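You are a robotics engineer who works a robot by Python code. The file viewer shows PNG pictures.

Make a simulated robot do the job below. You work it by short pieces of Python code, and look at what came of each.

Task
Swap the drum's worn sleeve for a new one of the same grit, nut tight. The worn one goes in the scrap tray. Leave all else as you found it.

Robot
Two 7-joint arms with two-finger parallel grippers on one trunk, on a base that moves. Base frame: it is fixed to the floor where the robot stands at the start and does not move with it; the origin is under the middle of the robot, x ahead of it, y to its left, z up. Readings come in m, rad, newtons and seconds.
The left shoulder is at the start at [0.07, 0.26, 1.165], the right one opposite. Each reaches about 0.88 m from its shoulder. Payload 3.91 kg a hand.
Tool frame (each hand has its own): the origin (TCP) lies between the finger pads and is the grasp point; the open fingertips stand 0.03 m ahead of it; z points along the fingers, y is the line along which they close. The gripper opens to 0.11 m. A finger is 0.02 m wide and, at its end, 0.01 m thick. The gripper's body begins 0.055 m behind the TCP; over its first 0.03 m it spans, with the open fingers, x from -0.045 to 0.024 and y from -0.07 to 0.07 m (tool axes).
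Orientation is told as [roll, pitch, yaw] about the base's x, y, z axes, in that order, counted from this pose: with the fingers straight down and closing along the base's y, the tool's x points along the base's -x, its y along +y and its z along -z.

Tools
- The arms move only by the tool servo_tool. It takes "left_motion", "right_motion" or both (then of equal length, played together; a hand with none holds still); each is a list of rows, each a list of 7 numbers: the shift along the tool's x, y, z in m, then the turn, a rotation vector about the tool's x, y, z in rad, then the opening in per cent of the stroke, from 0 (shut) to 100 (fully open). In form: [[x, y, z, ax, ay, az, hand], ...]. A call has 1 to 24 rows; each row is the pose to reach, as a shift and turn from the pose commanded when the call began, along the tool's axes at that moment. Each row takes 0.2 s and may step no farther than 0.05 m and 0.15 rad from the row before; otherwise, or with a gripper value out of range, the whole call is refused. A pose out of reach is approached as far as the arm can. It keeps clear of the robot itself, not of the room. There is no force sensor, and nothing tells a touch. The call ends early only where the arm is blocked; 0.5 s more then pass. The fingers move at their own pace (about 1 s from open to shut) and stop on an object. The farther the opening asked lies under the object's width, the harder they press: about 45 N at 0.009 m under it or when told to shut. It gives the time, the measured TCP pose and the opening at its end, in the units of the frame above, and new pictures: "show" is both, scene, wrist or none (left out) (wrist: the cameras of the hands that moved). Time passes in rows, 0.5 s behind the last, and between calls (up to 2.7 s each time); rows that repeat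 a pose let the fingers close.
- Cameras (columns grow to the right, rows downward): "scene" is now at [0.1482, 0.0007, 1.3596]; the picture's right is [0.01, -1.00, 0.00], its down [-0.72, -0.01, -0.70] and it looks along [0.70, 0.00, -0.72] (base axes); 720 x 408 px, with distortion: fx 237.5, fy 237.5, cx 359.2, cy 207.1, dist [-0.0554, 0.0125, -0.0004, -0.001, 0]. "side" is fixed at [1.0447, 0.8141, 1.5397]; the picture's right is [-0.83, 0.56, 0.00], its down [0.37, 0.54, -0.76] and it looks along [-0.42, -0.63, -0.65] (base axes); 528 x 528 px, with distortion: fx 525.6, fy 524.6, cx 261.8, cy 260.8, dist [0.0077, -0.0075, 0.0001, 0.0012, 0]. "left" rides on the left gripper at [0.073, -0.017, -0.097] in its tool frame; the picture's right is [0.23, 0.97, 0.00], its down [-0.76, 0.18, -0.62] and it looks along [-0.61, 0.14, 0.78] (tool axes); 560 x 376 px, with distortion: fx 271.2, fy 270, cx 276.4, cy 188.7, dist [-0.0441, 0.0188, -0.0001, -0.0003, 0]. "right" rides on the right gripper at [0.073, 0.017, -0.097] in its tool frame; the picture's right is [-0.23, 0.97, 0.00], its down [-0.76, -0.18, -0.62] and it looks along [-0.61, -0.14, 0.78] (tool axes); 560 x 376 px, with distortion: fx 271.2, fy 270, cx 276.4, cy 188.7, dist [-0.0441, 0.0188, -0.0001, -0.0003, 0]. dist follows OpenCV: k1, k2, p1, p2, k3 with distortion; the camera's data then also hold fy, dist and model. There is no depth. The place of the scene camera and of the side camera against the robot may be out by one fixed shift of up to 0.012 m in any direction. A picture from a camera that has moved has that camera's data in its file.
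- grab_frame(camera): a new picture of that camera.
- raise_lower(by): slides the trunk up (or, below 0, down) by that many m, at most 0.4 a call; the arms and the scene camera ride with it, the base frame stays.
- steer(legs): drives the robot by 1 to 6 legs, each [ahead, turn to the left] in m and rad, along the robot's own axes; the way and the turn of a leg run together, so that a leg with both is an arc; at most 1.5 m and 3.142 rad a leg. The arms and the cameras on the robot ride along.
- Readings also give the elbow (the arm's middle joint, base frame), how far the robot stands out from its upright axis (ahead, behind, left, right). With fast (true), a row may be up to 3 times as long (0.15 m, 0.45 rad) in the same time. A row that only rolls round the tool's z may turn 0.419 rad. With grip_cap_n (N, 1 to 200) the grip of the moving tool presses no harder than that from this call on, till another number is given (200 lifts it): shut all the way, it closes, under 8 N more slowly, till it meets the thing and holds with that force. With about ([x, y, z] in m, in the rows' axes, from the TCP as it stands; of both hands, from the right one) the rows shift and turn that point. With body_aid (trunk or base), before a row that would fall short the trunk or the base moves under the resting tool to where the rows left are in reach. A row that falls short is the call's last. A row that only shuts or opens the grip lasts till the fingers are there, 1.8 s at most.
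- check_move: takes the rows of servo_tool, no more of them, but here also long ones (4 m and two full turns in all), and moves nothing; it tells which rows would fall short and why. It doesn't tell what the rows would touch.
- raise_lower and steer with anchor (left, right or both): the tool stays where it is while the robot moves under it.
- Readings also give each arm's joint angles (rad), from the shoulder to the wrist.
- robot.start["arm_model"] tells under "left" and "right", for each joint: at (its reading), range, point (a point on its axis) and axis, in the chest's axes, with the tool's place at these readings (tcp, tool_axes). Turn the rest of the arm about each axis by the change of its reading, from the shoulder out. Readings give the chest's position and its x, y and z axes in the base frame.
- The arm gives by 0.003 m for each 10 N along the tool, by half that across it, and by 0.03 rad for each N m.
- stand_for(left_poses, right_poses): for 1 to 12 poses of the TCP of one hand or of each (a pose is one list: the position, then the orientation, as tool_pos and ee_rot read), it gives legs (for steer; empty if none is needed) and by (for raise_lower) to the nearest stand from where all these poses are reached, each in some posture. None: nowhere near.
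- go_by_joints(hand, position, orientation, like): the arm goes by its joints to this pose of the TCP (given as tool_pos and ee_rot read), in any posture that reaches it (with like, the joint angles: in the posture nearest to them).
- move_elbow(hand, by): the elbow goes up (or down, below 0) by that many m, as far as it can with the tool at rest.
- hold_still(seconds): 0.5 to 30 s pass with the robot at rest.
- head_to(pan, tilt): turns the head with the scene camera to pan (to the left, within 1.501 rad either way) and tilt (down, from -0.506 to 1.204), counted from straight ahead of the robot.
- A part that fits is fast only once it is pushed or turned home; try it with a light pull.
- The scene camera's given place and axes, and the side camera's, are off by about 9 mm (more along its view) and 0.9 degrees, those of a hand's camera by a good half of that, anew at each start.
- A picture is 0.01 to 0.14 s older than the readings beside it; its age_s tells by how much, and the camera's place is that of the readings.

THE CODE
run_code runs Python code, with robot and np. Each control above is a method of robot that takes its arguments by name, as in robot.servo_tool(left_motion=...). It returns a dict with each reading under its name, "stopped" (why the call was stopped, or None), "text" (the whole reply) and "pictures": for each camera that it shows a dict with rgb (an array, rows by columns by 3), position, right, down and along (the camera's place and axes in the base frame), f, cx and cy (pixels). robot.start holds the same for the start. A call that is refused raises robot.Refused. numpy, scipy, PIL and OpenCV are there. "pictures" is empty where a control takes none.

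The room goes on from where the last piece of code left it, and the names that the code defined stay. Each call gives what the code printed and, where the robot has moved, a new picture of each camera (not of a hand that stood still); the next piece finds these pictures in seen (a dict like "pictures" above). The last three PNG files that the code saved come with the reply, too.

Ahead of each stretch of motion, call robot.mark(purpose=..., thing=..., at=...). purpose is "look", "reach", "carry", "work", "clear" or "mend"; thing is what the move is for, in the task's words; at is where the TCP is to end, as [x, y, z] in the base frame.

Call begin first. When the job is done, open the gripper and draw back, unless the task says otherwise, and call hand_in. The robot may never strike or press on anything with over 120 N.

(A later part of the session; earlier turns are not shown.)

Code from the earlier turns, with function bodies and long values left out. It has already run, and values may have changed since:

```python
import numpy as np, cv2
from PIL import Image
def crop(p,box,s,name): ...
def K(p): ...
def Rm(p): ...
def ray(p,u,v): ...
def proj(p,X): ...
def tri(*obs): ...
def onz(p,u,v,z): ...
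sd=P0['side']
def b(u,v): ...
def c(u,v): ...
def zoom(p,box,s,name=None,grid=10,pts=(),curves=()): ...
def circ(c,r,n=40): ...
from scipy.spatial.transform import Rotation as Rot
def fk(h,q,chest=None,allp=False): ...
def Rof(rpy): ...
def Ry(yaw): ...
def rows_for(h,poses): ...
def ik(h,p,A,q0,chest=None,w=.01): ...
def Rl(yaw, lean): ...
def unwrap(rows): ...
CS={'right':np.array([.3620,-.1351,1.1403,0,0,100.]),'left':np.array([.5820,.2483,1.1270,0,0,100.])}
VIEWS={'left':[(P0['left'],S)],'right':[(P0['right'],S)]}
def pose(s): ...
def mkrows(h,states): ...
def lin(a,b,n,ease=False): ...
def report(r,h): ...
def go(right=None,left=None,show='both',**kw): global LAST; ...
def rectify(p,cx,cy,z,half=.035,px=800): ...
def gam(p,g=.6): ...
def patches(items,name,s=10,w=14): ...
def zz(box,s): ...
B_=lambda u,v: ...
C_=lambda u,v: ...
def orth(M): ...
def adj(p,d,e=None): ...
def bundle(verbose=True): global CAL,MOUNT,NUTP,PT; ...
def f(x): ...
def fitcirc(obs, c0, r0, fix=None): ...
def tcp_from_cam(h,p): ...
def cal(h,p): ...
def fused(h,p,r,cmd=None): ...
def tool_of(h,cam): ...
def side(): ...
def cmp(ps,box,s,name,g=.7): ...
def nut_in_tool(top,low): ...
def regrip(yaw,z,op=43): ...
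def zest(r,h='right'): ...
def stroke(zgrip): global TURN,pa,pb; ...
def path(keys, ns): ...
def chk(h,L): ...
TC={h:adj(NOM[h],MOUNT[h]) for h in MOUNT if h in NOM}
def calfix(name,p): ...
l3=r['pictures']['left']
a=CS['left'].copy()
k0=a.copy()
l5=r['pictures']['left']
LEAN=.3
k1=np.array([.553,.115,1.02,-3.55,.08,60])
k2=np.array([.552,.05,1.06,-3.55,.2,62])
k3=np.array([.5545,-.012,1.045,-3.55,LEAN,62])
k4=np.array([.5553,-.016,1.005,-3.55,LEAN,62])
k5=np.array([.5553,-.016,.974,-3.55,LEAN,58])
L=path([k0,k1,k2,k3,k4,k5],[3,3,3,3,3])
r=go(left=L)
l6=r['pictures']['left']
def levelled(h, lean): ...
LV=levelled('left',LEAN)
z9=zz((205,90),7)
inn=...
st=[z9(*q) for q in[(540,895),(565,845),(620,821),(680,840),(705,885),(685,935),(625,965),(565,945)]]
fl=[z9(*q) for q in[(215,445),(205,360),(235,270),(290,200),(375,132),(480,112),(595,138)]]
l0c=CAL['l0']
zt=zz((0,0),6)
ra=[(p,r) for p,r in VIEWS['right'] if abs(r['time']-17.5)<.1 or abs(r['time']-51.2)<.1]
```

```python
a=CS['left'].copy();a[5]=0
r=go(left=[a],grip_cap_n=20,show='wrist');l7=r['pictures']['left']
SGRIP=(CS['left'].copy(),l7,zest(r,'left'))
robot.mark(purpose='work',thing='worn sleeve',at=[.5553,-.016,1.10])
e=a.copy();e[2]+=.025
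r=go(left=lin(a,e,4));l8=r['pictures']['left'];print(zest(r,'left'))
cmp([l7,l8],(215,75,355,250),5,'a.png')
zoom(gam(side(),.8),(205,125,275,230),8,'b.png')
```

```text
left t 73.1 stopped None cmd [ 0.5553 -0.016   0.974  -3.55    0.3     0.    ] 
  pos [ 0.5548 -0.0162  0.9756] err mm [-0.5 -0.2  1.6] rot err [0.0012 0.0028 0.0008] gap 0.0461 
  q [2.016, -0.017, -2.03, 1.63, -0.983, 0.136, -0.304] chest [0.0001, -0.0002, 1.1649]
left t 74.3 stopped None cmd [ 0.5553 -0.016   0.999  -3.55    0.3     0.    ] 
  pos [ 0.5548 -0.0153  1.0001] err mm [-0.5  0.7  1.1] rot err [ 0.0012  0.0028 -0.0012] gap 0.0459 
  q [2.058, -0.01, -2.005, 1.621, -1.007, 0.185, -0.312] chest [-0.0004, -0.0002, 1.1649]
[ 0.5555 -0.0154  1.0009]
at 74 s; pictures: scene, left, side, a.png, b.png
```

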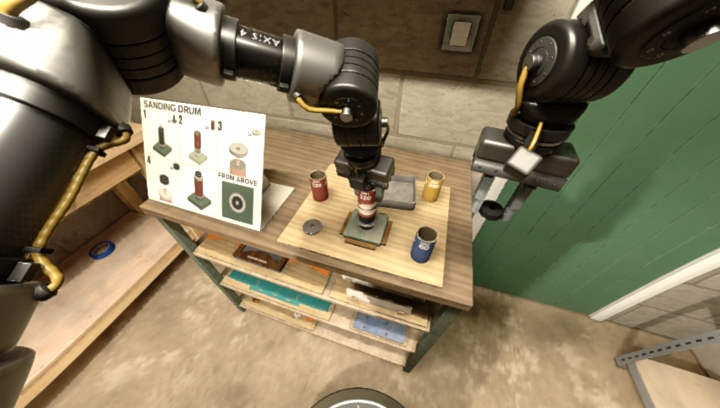

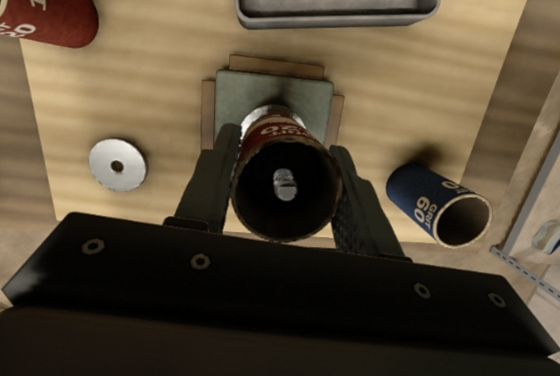

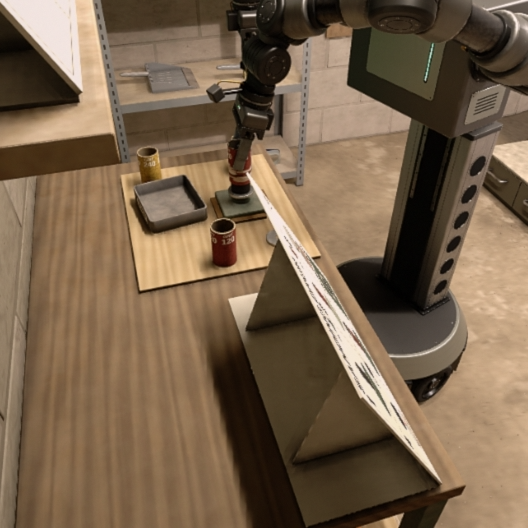

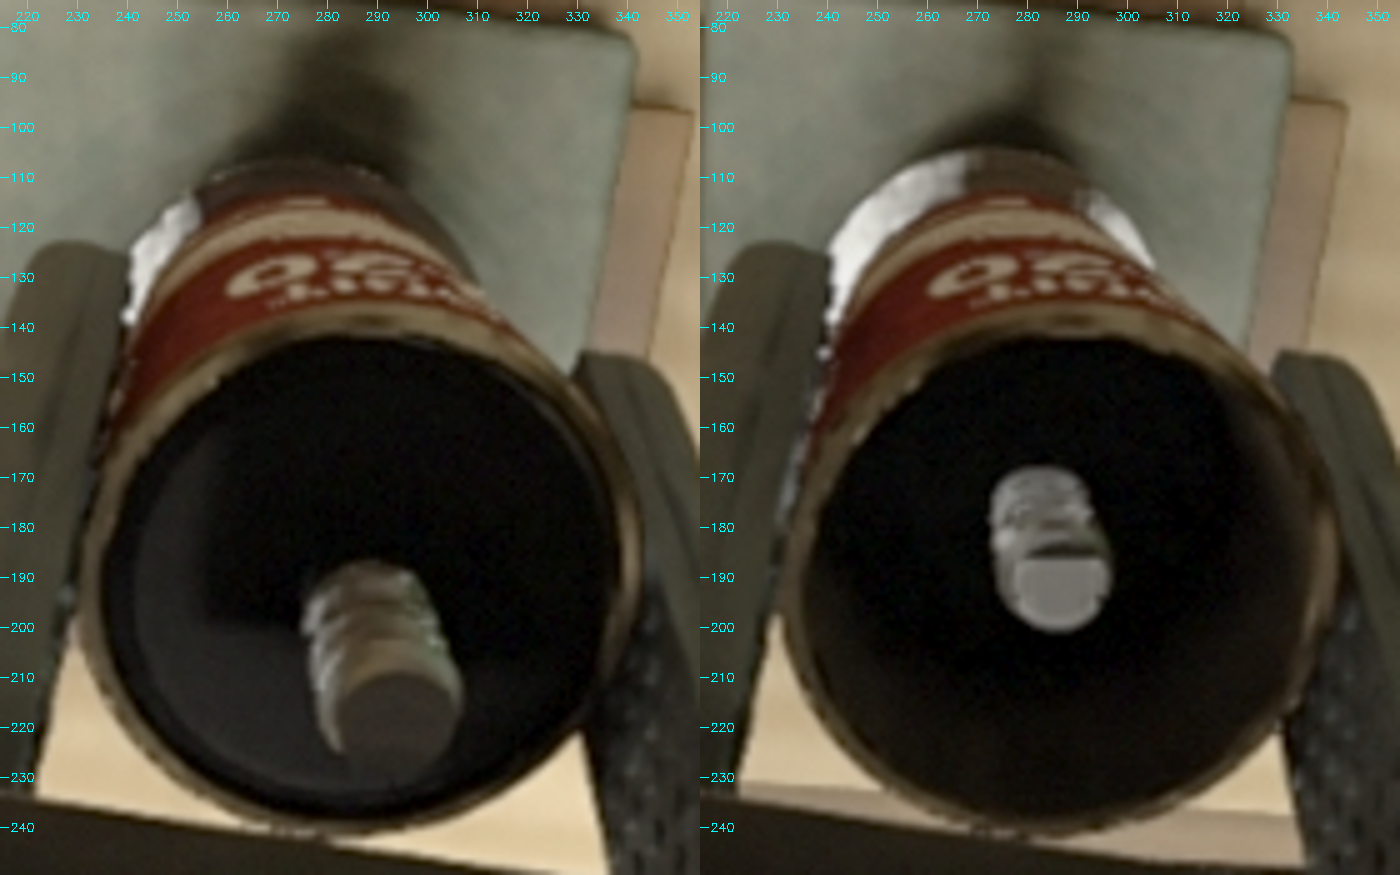

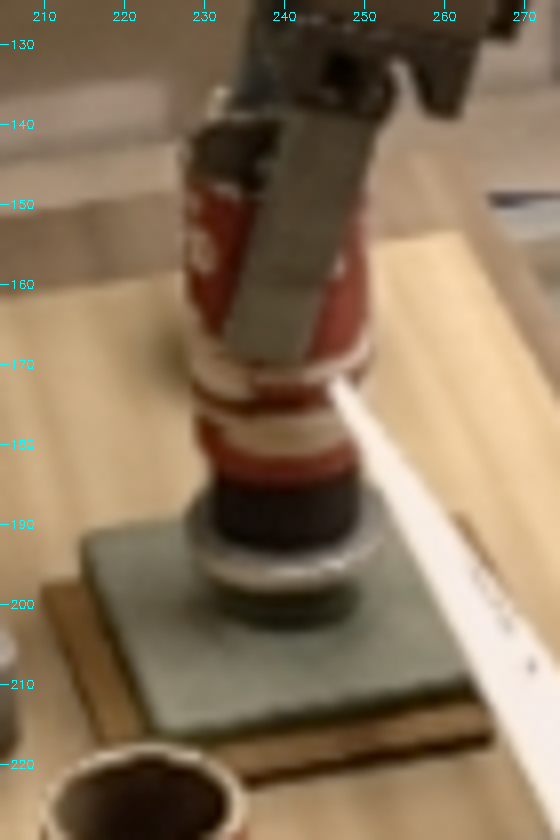

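```python
a=CS['left'].copy()
def S_(x,y,z,g=0,lean=None,yaw=-3.55): return np.array([x,y,z,yaw,LEAN if lean is None else lean,g])
for T in([.68,-.07],[.674,-.066],[.67,-.06]):
    L=path([a,S_(.5553,-.016,1.06),S_(.5553,-.016,1.097),S_(.60,-.035,1.10),S_(T[0]-.008,T[1]+.004,1.04),S_(*T,.955),S_(*T,.932)],[4,3,2,3,4,3])
    tx=robot.check_move(left_motion=mkrows('left',L))['text'];print(T,tx)
    if 'every row' in tx:break
else: raise SystemExit
TR=T
robot.mark(purpose='carry',thing='worn sleeve',at=[*T,.932])
r=go(left=L);l9=r['pictures']['left'];print(zest(r,'left'))
cmp([l8,l9],(215,75,355,250),5,'a.png')
zoom(gam(side(),.8),(120,130,275,245),7,'b.png')
```

```text
[0.68, -0.07] every row is in reach
left t 78.4 stopped None cmd [ 0.68  -0.07   0.932 -3.55   0.3    0.   ] 
  pos [ 0.6804 -0.0689  0.9348] err mm [0.4 1.1 2.8] rot err [-0.0013 -0.0005  0.0015] gap 0.0458 
  q [1.805, -0.342, -2.286, 0.75, -0.894, 0.496, -0.663] chest [-0.0003, -0.0002, 1.1653]
[ 0.6801 -0.0694  0.9355]
at 78 s; pictures: scene, left, side, a.png, b.png
```

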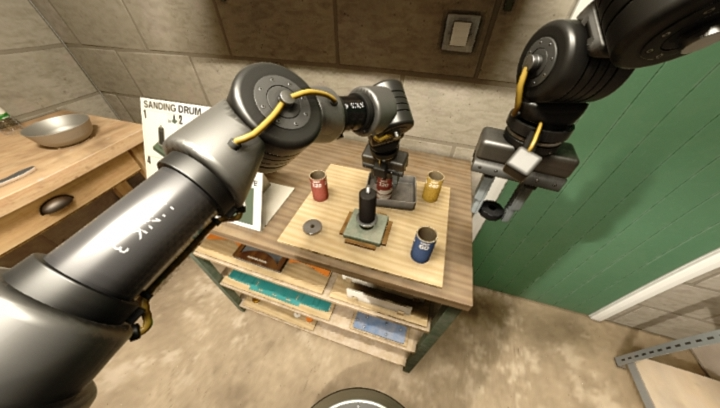

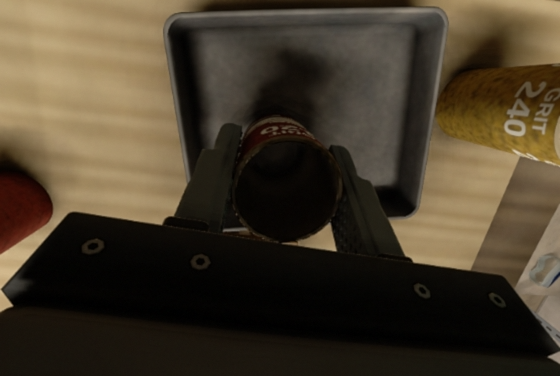

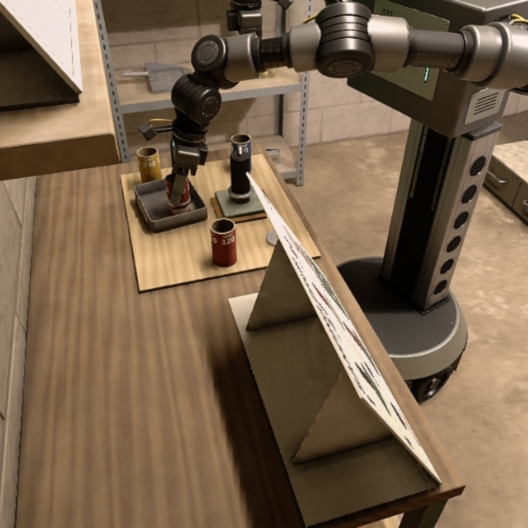

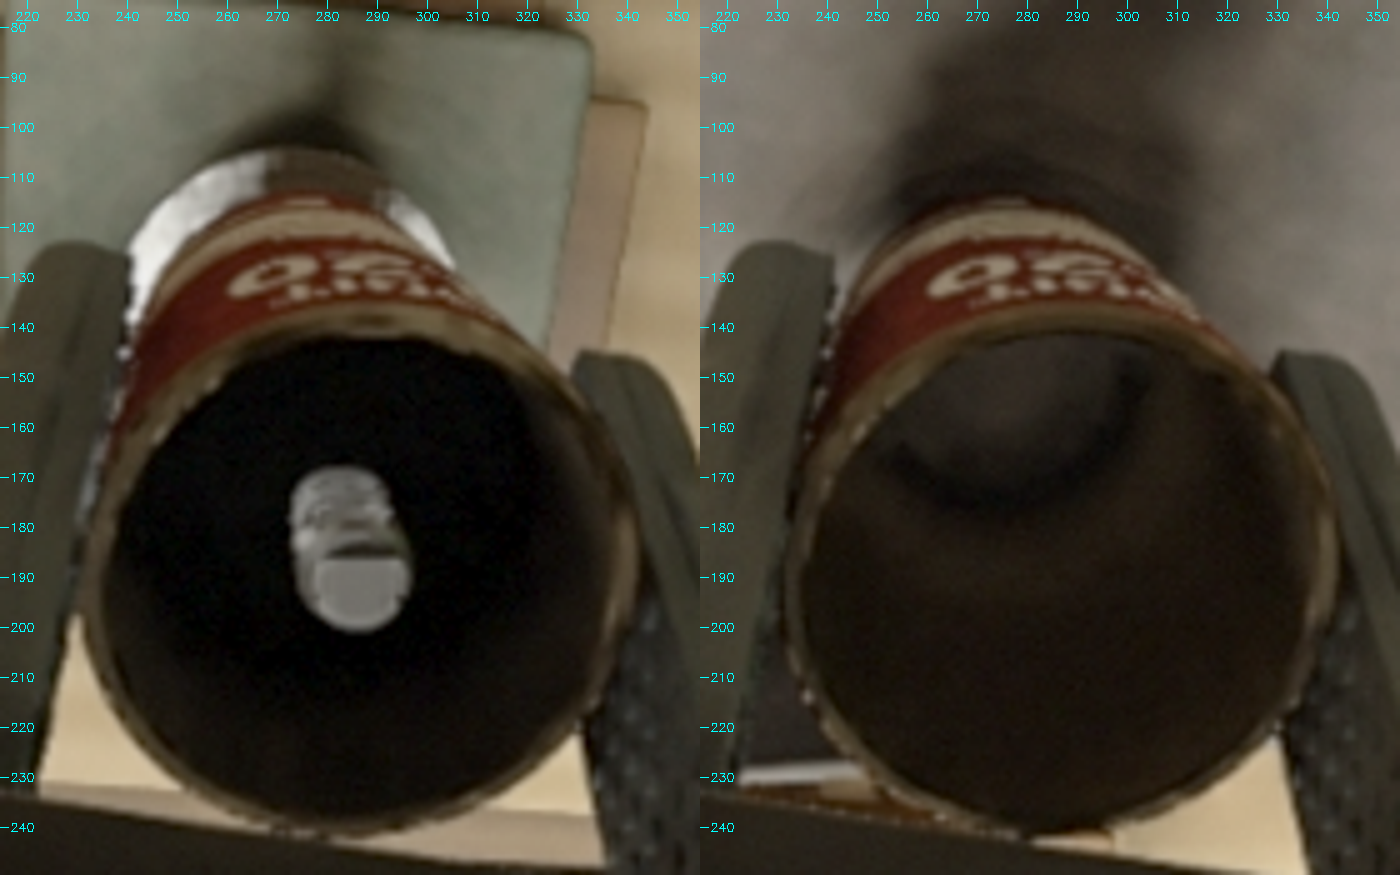

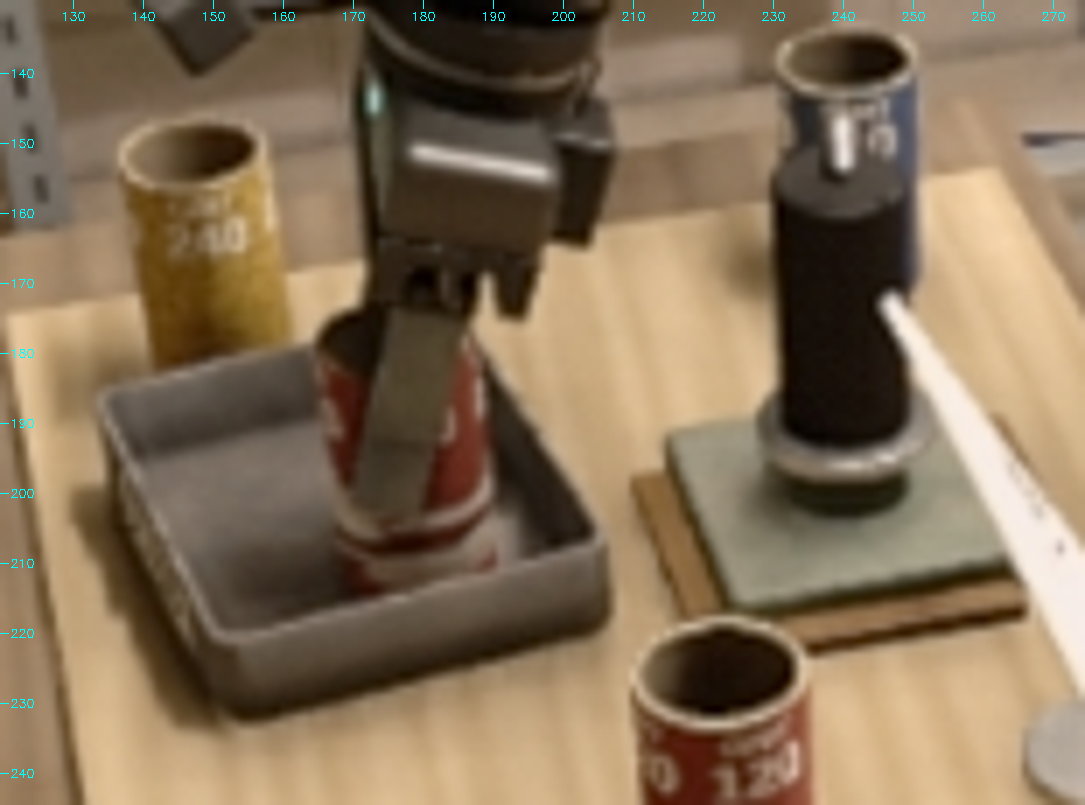

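```python
za_=zz((420,80),7);zb_=zz((400,100),7)
c0=cal('right',fused('right',*ra[0]));c1=cal('right',fused('right',*ra[1]))
o=[(c0,[za_(*q) for q in[(374,540),(405,455),(520,355),(660,309),(750,335),(775,400),(735,495),(620,585),(490,628),(405,605)]]),
   (c1,[zb_(*q) for q in[(325,530),(355,455),(460,380),(570,352),(645,372),(672,425),(630,515),(530,592),(425,620),(350,592)]])]
print(fitcirc(o,PT['red'],.0214,{2:.9414}));print(fitcirc(o,PT['red'],.0214,{3:.0214}))
ct=tri((CAL['sc'],267,113.5),(CAL['sd'],246.5,173));cb=onz(CAL['v2'],507,87.5,.853);print('card',ct,cb)
q,e=ik('left',np.array([.679,.1216,.93]),Rl(-3.55,LEAN),np.array(LAST['left_joint angles']));P,A,pts=fk('left',q,allp=True);print(q,e,pts[3:])
edge=np.array([cb+(ct[0]-cb)*s for s in np.linspace(0,1,50)])
def dist(X): return np.linalg.norm(edge-X,axis=1).min()
print('joint points',[round(dist(p),3) for p in pts[3:]])
print('body corners',min(dist(P+A@np.array([x,y,z])) for x in(-.045,0,.024) for y in(-.07,.07) for z in(-.055,-.085,-.12)))
```

```text
(array([0.6817, 0.1238, 0.9414, 0.0211]), array([ 0.14, -0.21, -0.79, -0.14,  0.2 ,  0.37,  0.53, -0.24,  0.48,
        0.27,  0.08,  0.65, -0.28,  0.02,  0.36,  0.27, -0.8 , -0.67,
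        0.06, -0.35]))
(array([0.6845, 0.1252, 0.9386, 0.0214]), array([ 0.18, -0.19, -0.81, -0.19,  0.15,  0.32,  0.51, -0.24,  0.52,
        0.31,  0.01,  0.61, -0.3 ,  0.04,  0.4 ,  0.31, -0.8 , -0.7 ,
        0.01, -0.43]))
card (array([0.6897, 0.2249, 1.1137]), [0.0029, 0.0029]) [0.5447 0.273  0.853 ]
[ 1.9095  0.1534 -2.271   1.2978 -0.7981  0.2736 -0.7324] 6.683310036123419e-05 [[0.4321 0.2942 1.2702]
 [0.588  0.1458 1.1782]
 [0.6275 0.1439 1.1115]
 [0.6424 0.1375 1.059 ]]
joint points [np.float64(0.309), np.float64(0.144), np.float64(0.1), np.float64(0.099)]
body corners 0.024933356106252545
at 78 s; pictures: none, as the robot has not moved
```

```python
RP=np.array([.681,.123,.93])
for yaw in(-4.6,-4.3,-4.0,-3.8,-3.55,-3.3,-3.0,-2.7,-2.4):
    A=Rl(yaw,LEAN);out=[]
    for dz in(0,.03,.06,.09):
        P=RP+[0,0,dz]
        out.append(round(min(min(dist(P+A@np.array([x,y,z])) for x in(-.045,-.02,0,.024) for y in(-.07,-.035,0,.035,.07) for z in(-.055,-.085,-.11)),min(dist(P+A@np.array([0,0,z]))-.05 for z in np.linspace(-.11,-.24,8))),3))
    print(yaw,out)
```

```text
-4.6 [np.float64(-0.004), np.float64(0.005), np.float64(0.013), np.float64(0.022)]
-4.3 [np.float64(0.008), np.float64(0.014), np.float64(0.019), np.float64(0.02)]
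-4.0 [np.float64(0.023), np.float64(0.027), np.float64(0.012), np.float64(0.004)]
-3.8 [np.float64(0.027), np.float64(0.014), np.float64(0.01), np.float64(0.011)]
-3.55 [np.float64(0.024), np.float64(0.024), np.float64(0.024), np.float64(0.025)]
-3.3 [np.float64(0.04), np.float64(0.037), np.float64(0.033), np.float64(0.033)]
-3.0 [np.float64(0.047), np.float64(0.042), np.float64(0.039), np.float64(0.037)]
-2.7 [np.float64(0.056), np.float64(0.051), np.float64(0.047), np.float64(0.044)]
-2.4 [np.float64(0.068), np.float64(0.062), np.float64(0.06), np.float64(0.061)]
at 78 s; pictures: none, as the robot has not moved
```

```python
a=CS['left'].copy();a[5]=62;a[2]+=.001
k1=S_(*TR,.99,64)
robot.mark(purpose='clear',thing='worn sleeve',at=list(k1[:3]))
r=go(left=[a]+lin(a,k1,3),show='none')
robot.mark(purpose='reach',thing='new sleeve (grit 120)',at=[.681,.123,.929])
L=path([k1,S_(.676,-.03,1.015,64,yaw=-3.42),S_(.676,.085,1.012,64,yaw=-3.15),S_(.681,.123,.985,64,yaw=-3.1)],[2,4,3]);chk('left',L)
r=go(left=L);l10=r['pictures']['left'];print(zest(r,'left'))
zoom(gam(l10,.7),(205,70,365,230),7,'a.png')
zoom(gam(side(),.8),(120,130,295,275),6,'b.png')
```

```text
left t 79.7 stopped None cmd [ 0.68 -0.07  0.99 -3.55  0.3  64.  ] 
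  pos [ 0.6784 -0.0703  0.9897] err mm [-1.6 -0.3 -0.3] rot err [-0.0005  0.0013  0.0015] gap 0.0698 
  q [1.904, -0.342, -2.265, 0.754, -0.944, 0.576, -0.675] chest [0.0001, -0.0005, 1.1652]
every row is in reach
left t 81.9 stopped None cmd [ 0.681  0.123  0.985 -3.1    0.3   64.   ] 
  pos [0.6821 0.1238 0.9853] err mm [1.1 0.8 0.3] rot err [ 0.0046  0.0052 -0.0015] gap 0.0698 
  q [1.948, 0.105, -2.129, 1.21, -1.089, 0.255, -0.387] chest [0.0004, 0.0001, 1.1652]
[0.6826 0.1233 0.9858]
at 82 s; pictures: scene, left, side, a.png, b.png
```

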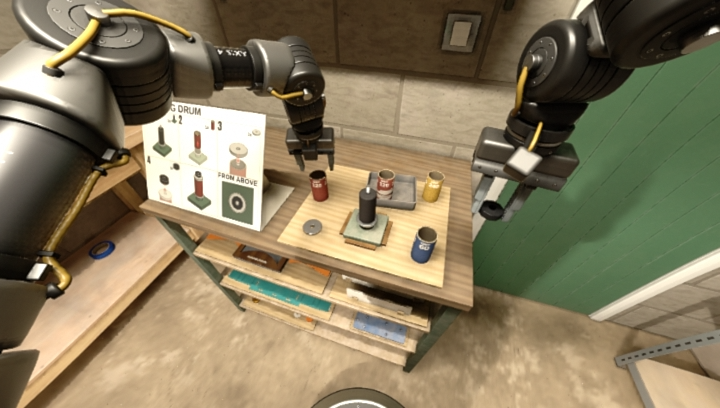

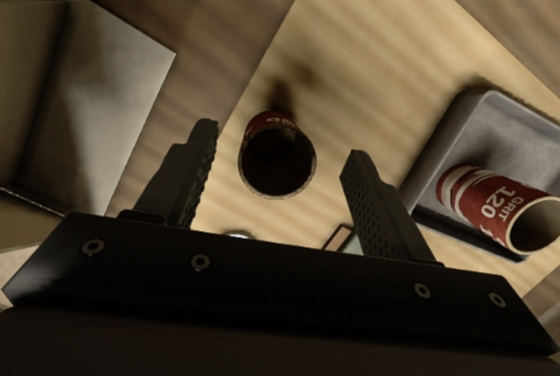

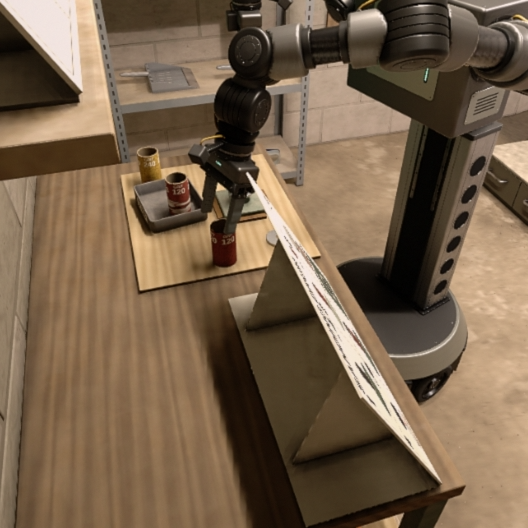

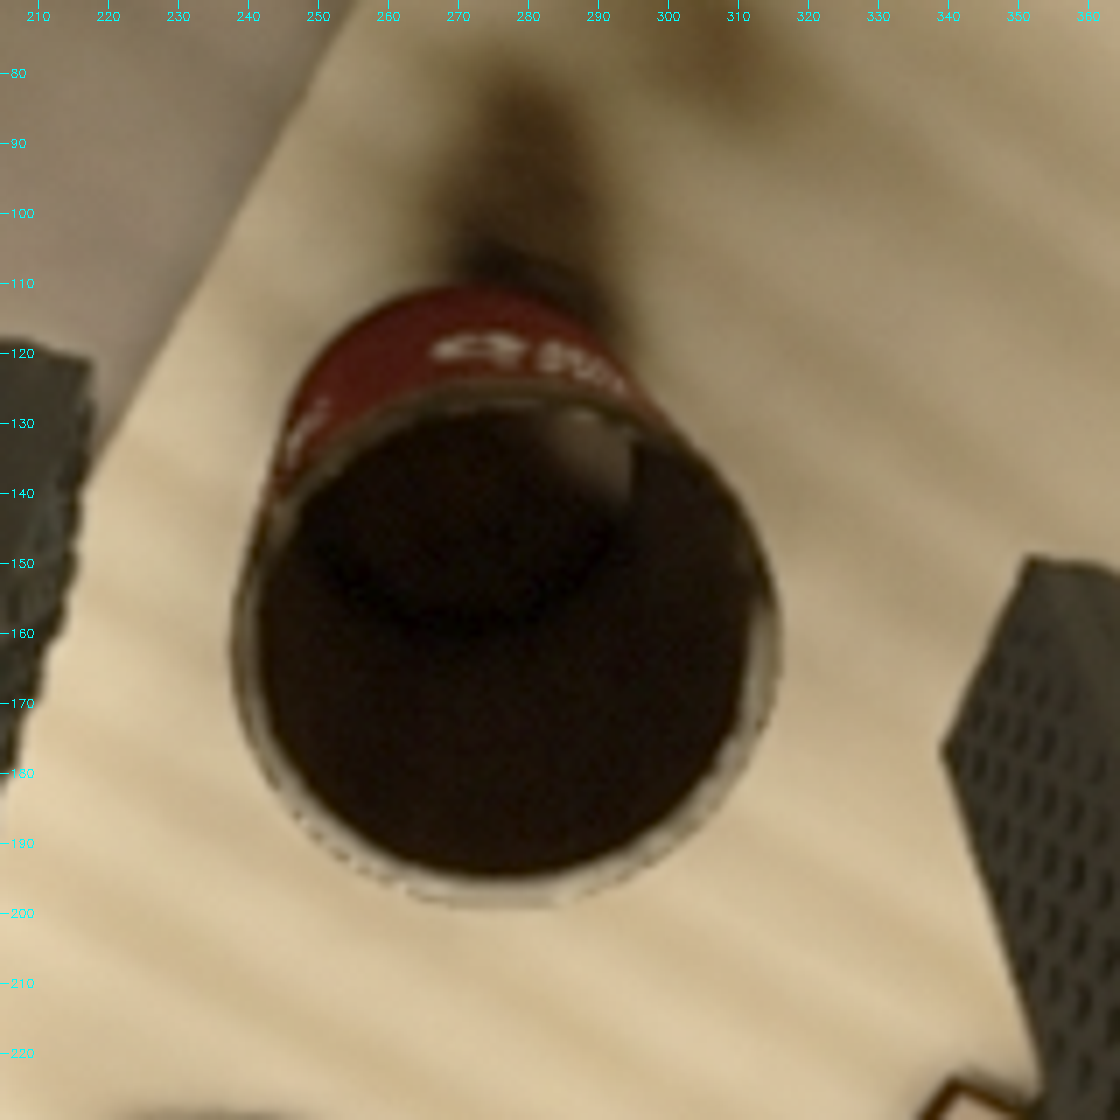

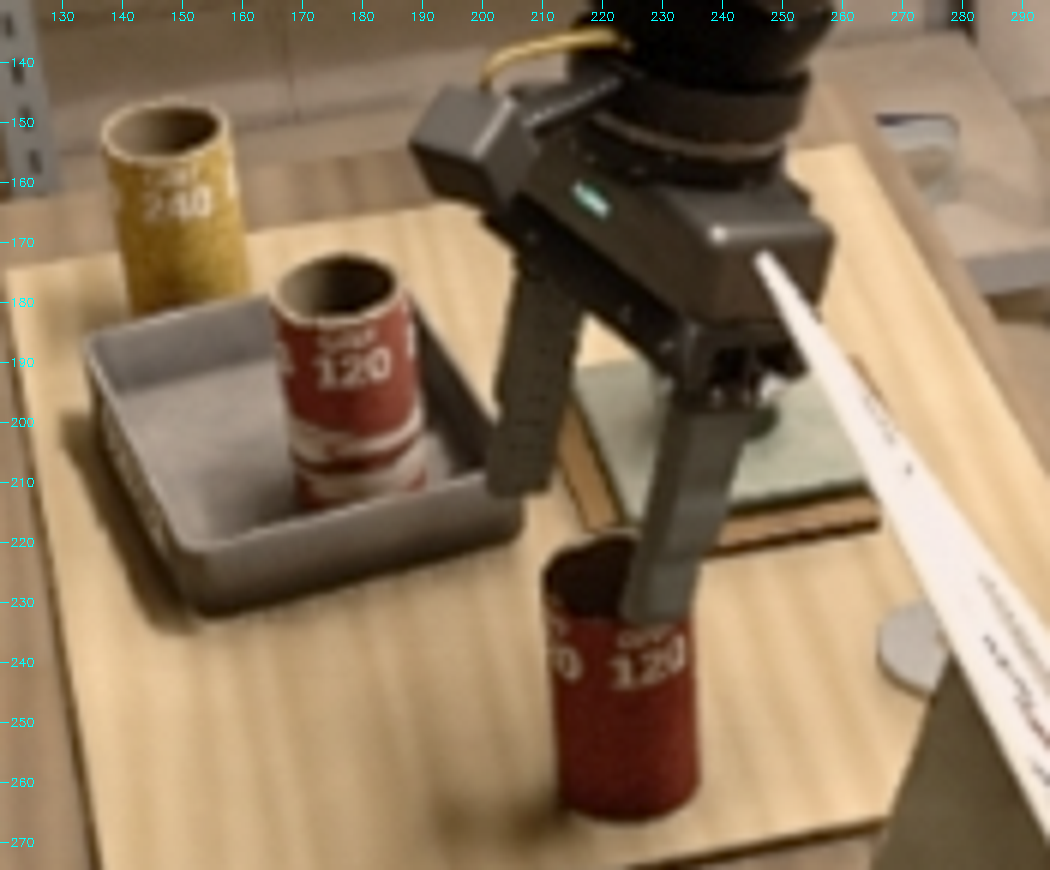

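```python
zr=zz((205,70),7)
inn=[zr(*q) for q in[(258,645),(275,565),(330,470),(410,418),(510,402),(620,420),(725,520),(752,600),(745,690),(700,775),(610,850),(500,878),(390,855),(295,770)]]
print('levelled',fitcirc([(LV,inn)],[0,0,.044],.0214,{3:.0214}))
print('levelled',fitcirc([(LV,inn)],[0,0,.044],.0214,{2:.0444}))
cw=cal('left',fused('left',l10,LAST))
print('world',fitcirc([(cw,inn)],RP,.0214,{2:.9414}))
print(tool_of('left',cw)[0],Rot.from_matrix(tool_of('left',cw)[1]@pose(CS['left'])[1].T).as_rotvec())
```

```text
levelled (array([-0.0021,  0.0003,  0.0448,  0.0214]), array([-0.02, -0.33,  0.1 ,  0.03, -0.31,  0.26,  0.17,  0.17, -0.03,
       -0.37, -0.21,  0.11,  0.3 ,  0.11]))
levelled (array([-0.002 ,  0.0003,  0.0444,  0.0213]), array([-0.02, -0.33,  0.1 ,  0.03, -0.31,  0.27,  0.17,  0.17, -0.03,
       -0.37, -0.21,  0.11,  0.3 ,  0.12]))
world (array([0.6808, 0.1231, 0.9414, 0.0214]), array([-0.03, -0.34,  0.09,  0.03, -0.3 ,  0.28,  0.17,  0.17, -0.04,
       -0.38, -0.21,  0.12,  0.32,  0.12]))
[0.6829 0.1233 0.986 ] [ 0.0036  0.003  -0.0015]
at 82 s; pictures: none, as the robot has not moved
```

```python
a=CS['left'].copy();e=S_(.6798,.1229,.9293,58,yaw=-3.1)
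r=go(left=lin(a,e,5,True));l11=r['pictures']['left'];print(zest(r,'left'))
Image.fromarray(np.hstack([zoom(gam(p,.55),(215,95,355,250),5) for p in(l8,l11)])).save('a.png')
zoom(gam(l11,.55),(205,90,365,250),7,'b.png')
```

```text
left t 83.4 stopped None cmd [ 0.6798  0.1229  0.9293 -3.1     0.3    58.    ] 
  pos [0.6815 0.123  0.9302] err mm [1.7 0.1 0.9] rot err [ 0.001   0.     -0.0007] gap 0.0641 
  q [1.852, 0.113, -2.138, 1.227, -1.033, 0.159, -0.368] chest [0.0002, -0.0003, 1.1652]
[0.6819 0.1228 0.9301]
at 83 s; pictures: scene, left, side, a.png, b.png
```

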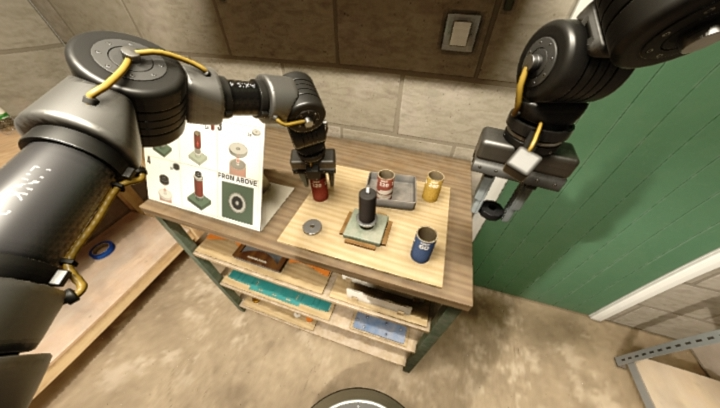

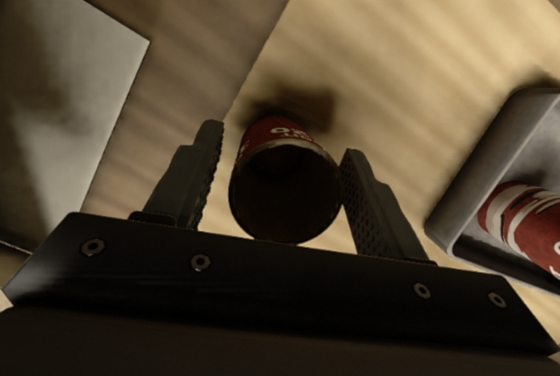

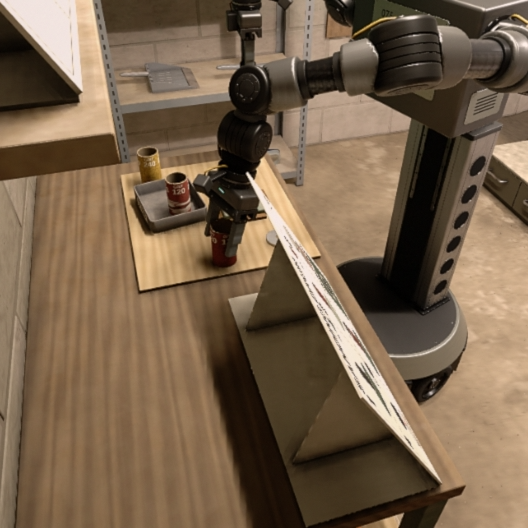

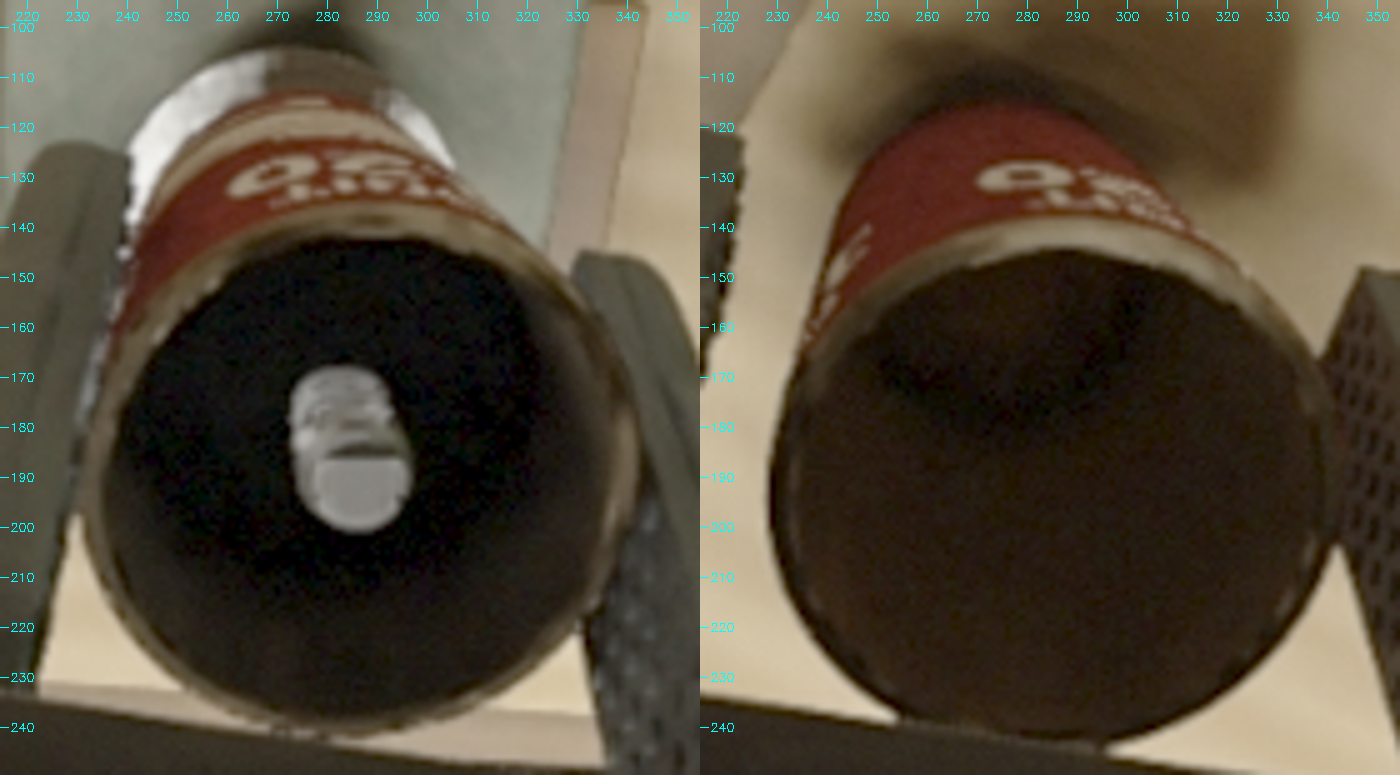

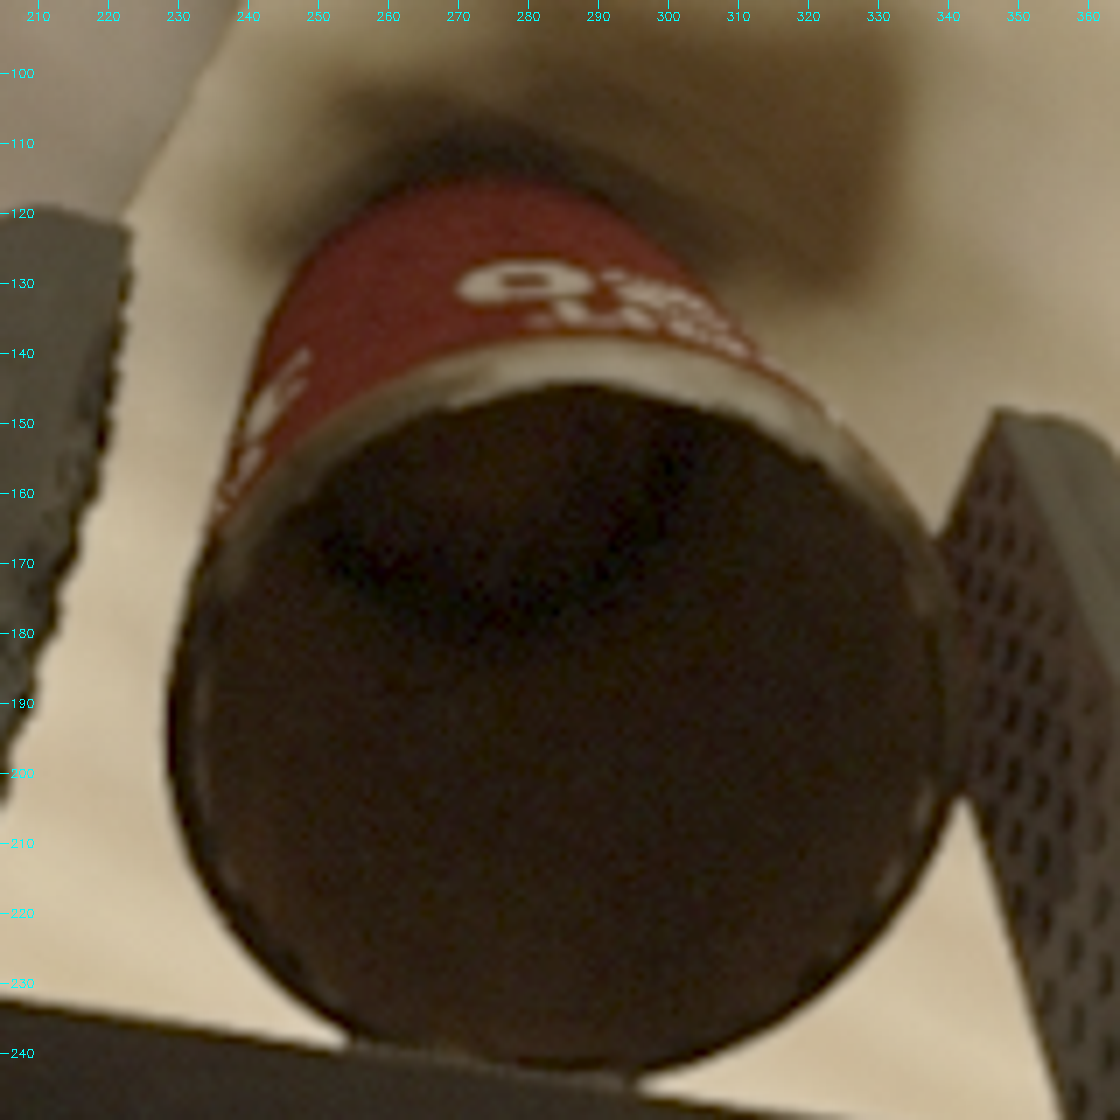

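```python
a=CS['left'].copy();a[5]=0
r=go(left=[a],grip_cap_n=20,show='wrist');l12=r['pictures']['left']
if abs(r['left_finger_gap']-.046)<.003:
    X,Y=.5553+.0007,-.016-.0003
    L=path([a,S_(.678,.118,.98,yaw=-3.1),S_(.635,.07,1.075,yaw=-3.2),S_(.575,.003,1.102,yaw=-3.47),S_(X,Y,1.097),S_(X,Y,1.064)],[3,3,3,2,4]);chk('left',L)
    robot.mark(purpose='carry',thing='new sleeve (grit 120)',at=[X,Y,.974])
    r=go(left=L);l13=r['pictures']['left'];print(zest(r,'left'))
    Image.fromarray(np.hstack([zoom(gam(p,.55),(215,95,355,250),5) for p in(l12,l13)])).save('a.png')
    zoom(gam(l13,.5),(230,85,330,200),10,'b.png')
    sd3=side();zoom(gam(sd3,.8),(205,95,275,215),9,'c.png')
```

```text
left t 85.1 stopped None cmd [ 0.6798  0.1229  0.9293 -3.1     0.3     0.    ] 
  pos [0.6814 0.1227 0.93  ] err mm [ 1.6 -0.2  0.7] rot err [ 0.0009  0.002  -0.0007] gap 0.0461 
  q [1.85, 0.112, -2.138, 1.225, -1.035, 0.161, -0.37] chest [0.0002, -0.0001, 1.1652]
every row is in reach
left t 88.4 stopped None cmd [ 0.556  -0.0163  1.064  -3.55    0.3     0.    ] 
  pos [ 0.556  -0.0164  1.0635] err mm [ 0.  -0.1 -0.5] rot err [-0.0029 -0.002   0.0022] gap 0.0461 
  q [2.119, 0.016, -1.887, 1.574, -1.133, 0.269, -0.368] chest [-0.0005, -0.0002, 1.1656]
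[ 0.5562 -0.0162  1.0636]
at 88 s; pictures: scene, left, side, a.png, b.png, c.png
```

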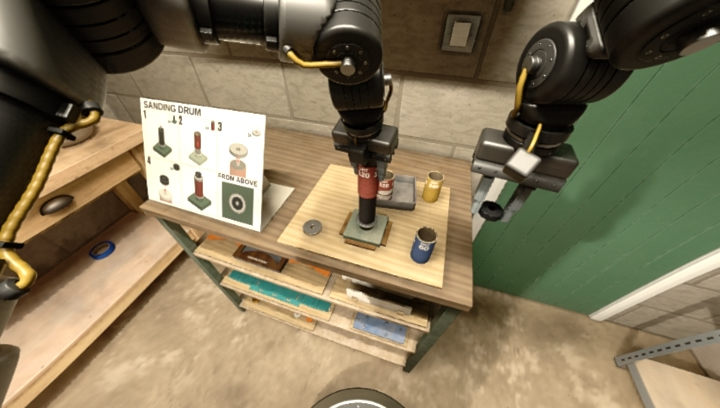

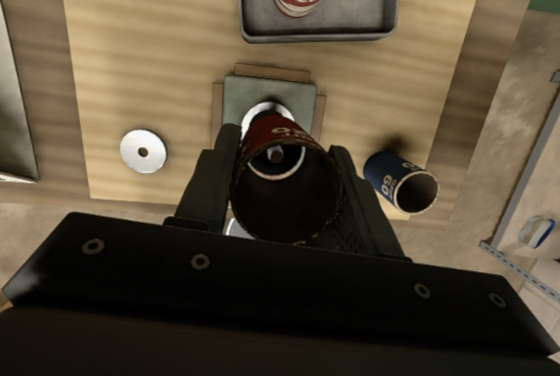

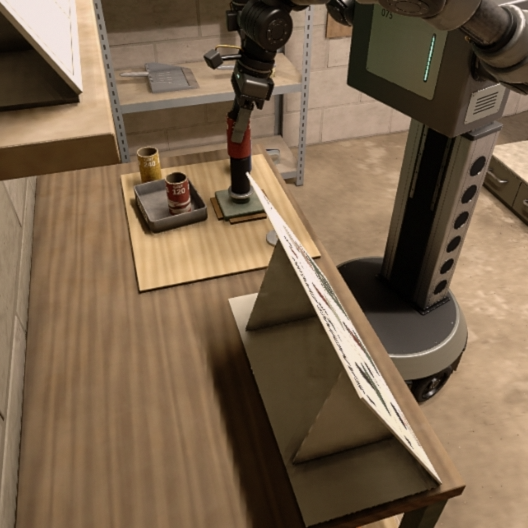

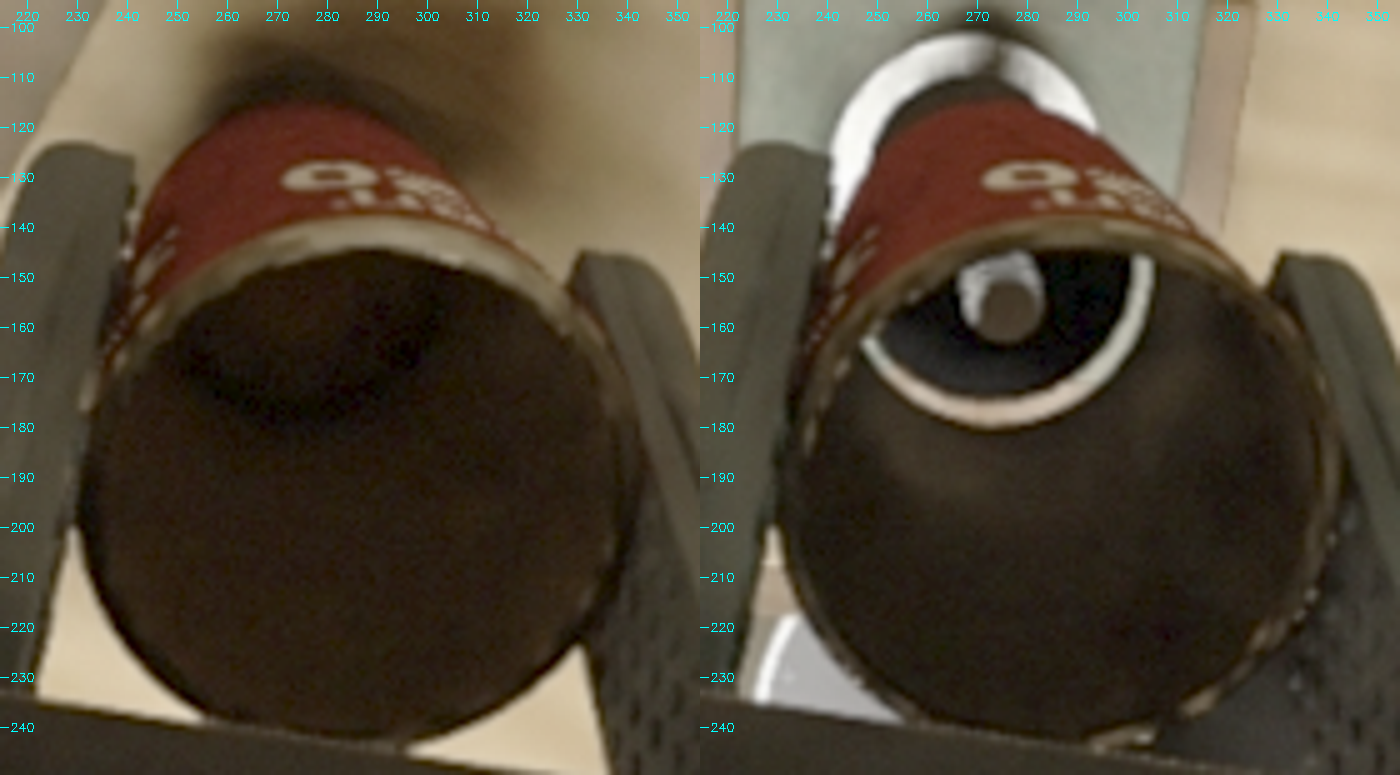

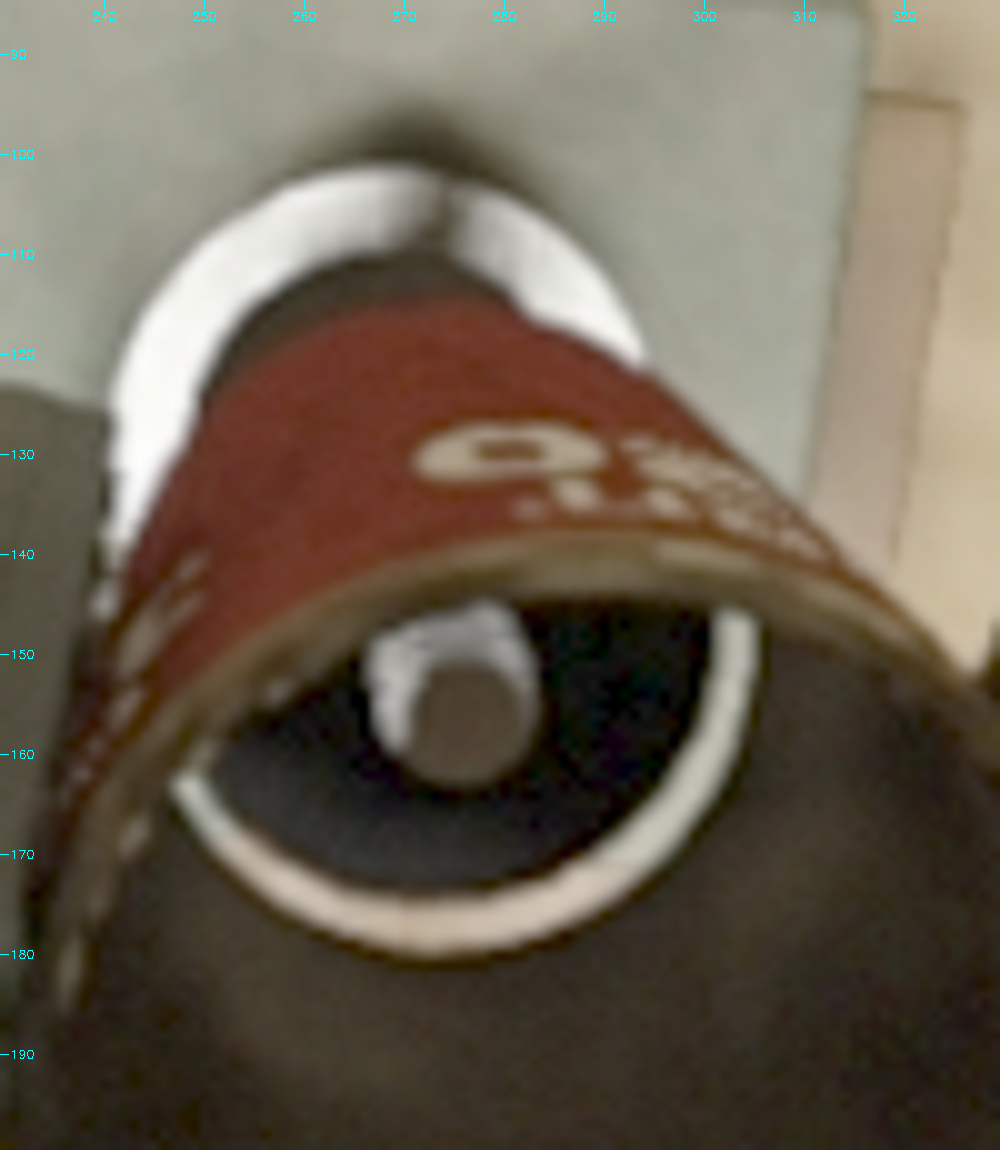

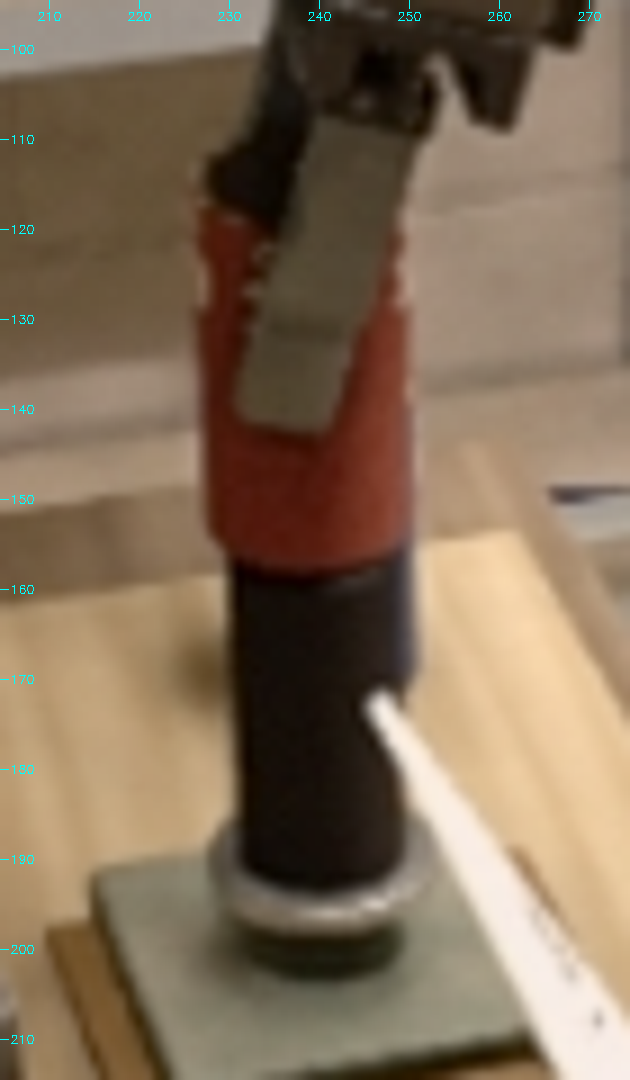

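```python
zs=zz((230,85),10)
sb=[zs(*q) for q in[(172,790),(215,860),(300,930),(440,961),(570,933),(680,850),(745,740),(760,650)]]
dr=[zs(*q) for q in[(200,790),(250,845),(330,885),(430,898),(550,872),(650,800),(700,720),(716,640)]]
st=[zs(*q) for q in[(410,722),(428,675),(470,660),(515,680),(527,722),(510,770),(465,788),(422,768)]]
print('sleeve bottom',fitcirc([(LV,sb)],[0,0,.073],.0214,{2:.0728}))
print('drum top',fitcirc([(LV,dr)],[0,0,.078],.02,{2:.079}))
print('stud',fitcirc([(LV,st)],[0,0,.054],.004,{2:.054}))
```

```text
sleeve bottom (array([-0.0018,  0.0005,  0.0728,  0.0217]), array([-0.24,  0.03,  0.32,  0.05, -0.09, -0.25,  0.02,  0.17]))
drum top (array([-0.0003, -0.0009,  0.079 ,  0.0209]), array([-0.13,  0.22,  0.06, -0.19, -0.08,  0.11,  0.15, -0.14]))
stud (array([-0.0011,  0.0003,  0.054 ,  0.004 ]), array([-0.32,  0.1 ,  0.15,  0.07, -0.28,  0.04,  0.18,  0.06]))
at 88 s; pictures: none, as the robot has not moved
```

```python
X,Y=.5567,-.0162
robot.mark(purpose='work',thing='new sleeve (grit 120)',at=[X,Y,.9735])
L=[S_(X,Y,z) for z in(1.062,1.058,1.053,1.045,1.033,1.018,1.003,.990,.981,.976,.9733)]
r=go(left=L);l14=r['pictures']['left'];print(zest(r,'left'))
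Image.fromarray(np.hstack([zoom(gam(p,.55),(215,95,355,250),5) for p in(l7,l14)])).save('a.png')
cmp([sd,side()],(205,125,275,230),7,'b.png')
```

```text
left t 91.0 stopped None cmd [ 0.5567 -0.0162  0.9733 -3.55    0.3     0.    ] 
  pos [ 0.557  -0.0157  0.975 ] err mm [0.3 0.5 1.7] rot err [0.0004 0.0009 0.0018] gap 0.046 
  q [1.96, 0.002, -1.948, 1.613, -1.073, 0.091, -0.342] chest [0.0001, 0.0003, 1.1673]
[ 0.5566 -0.016   0.9758]
at 91 s; pictures: scene, left, side, a.png, b.png
```

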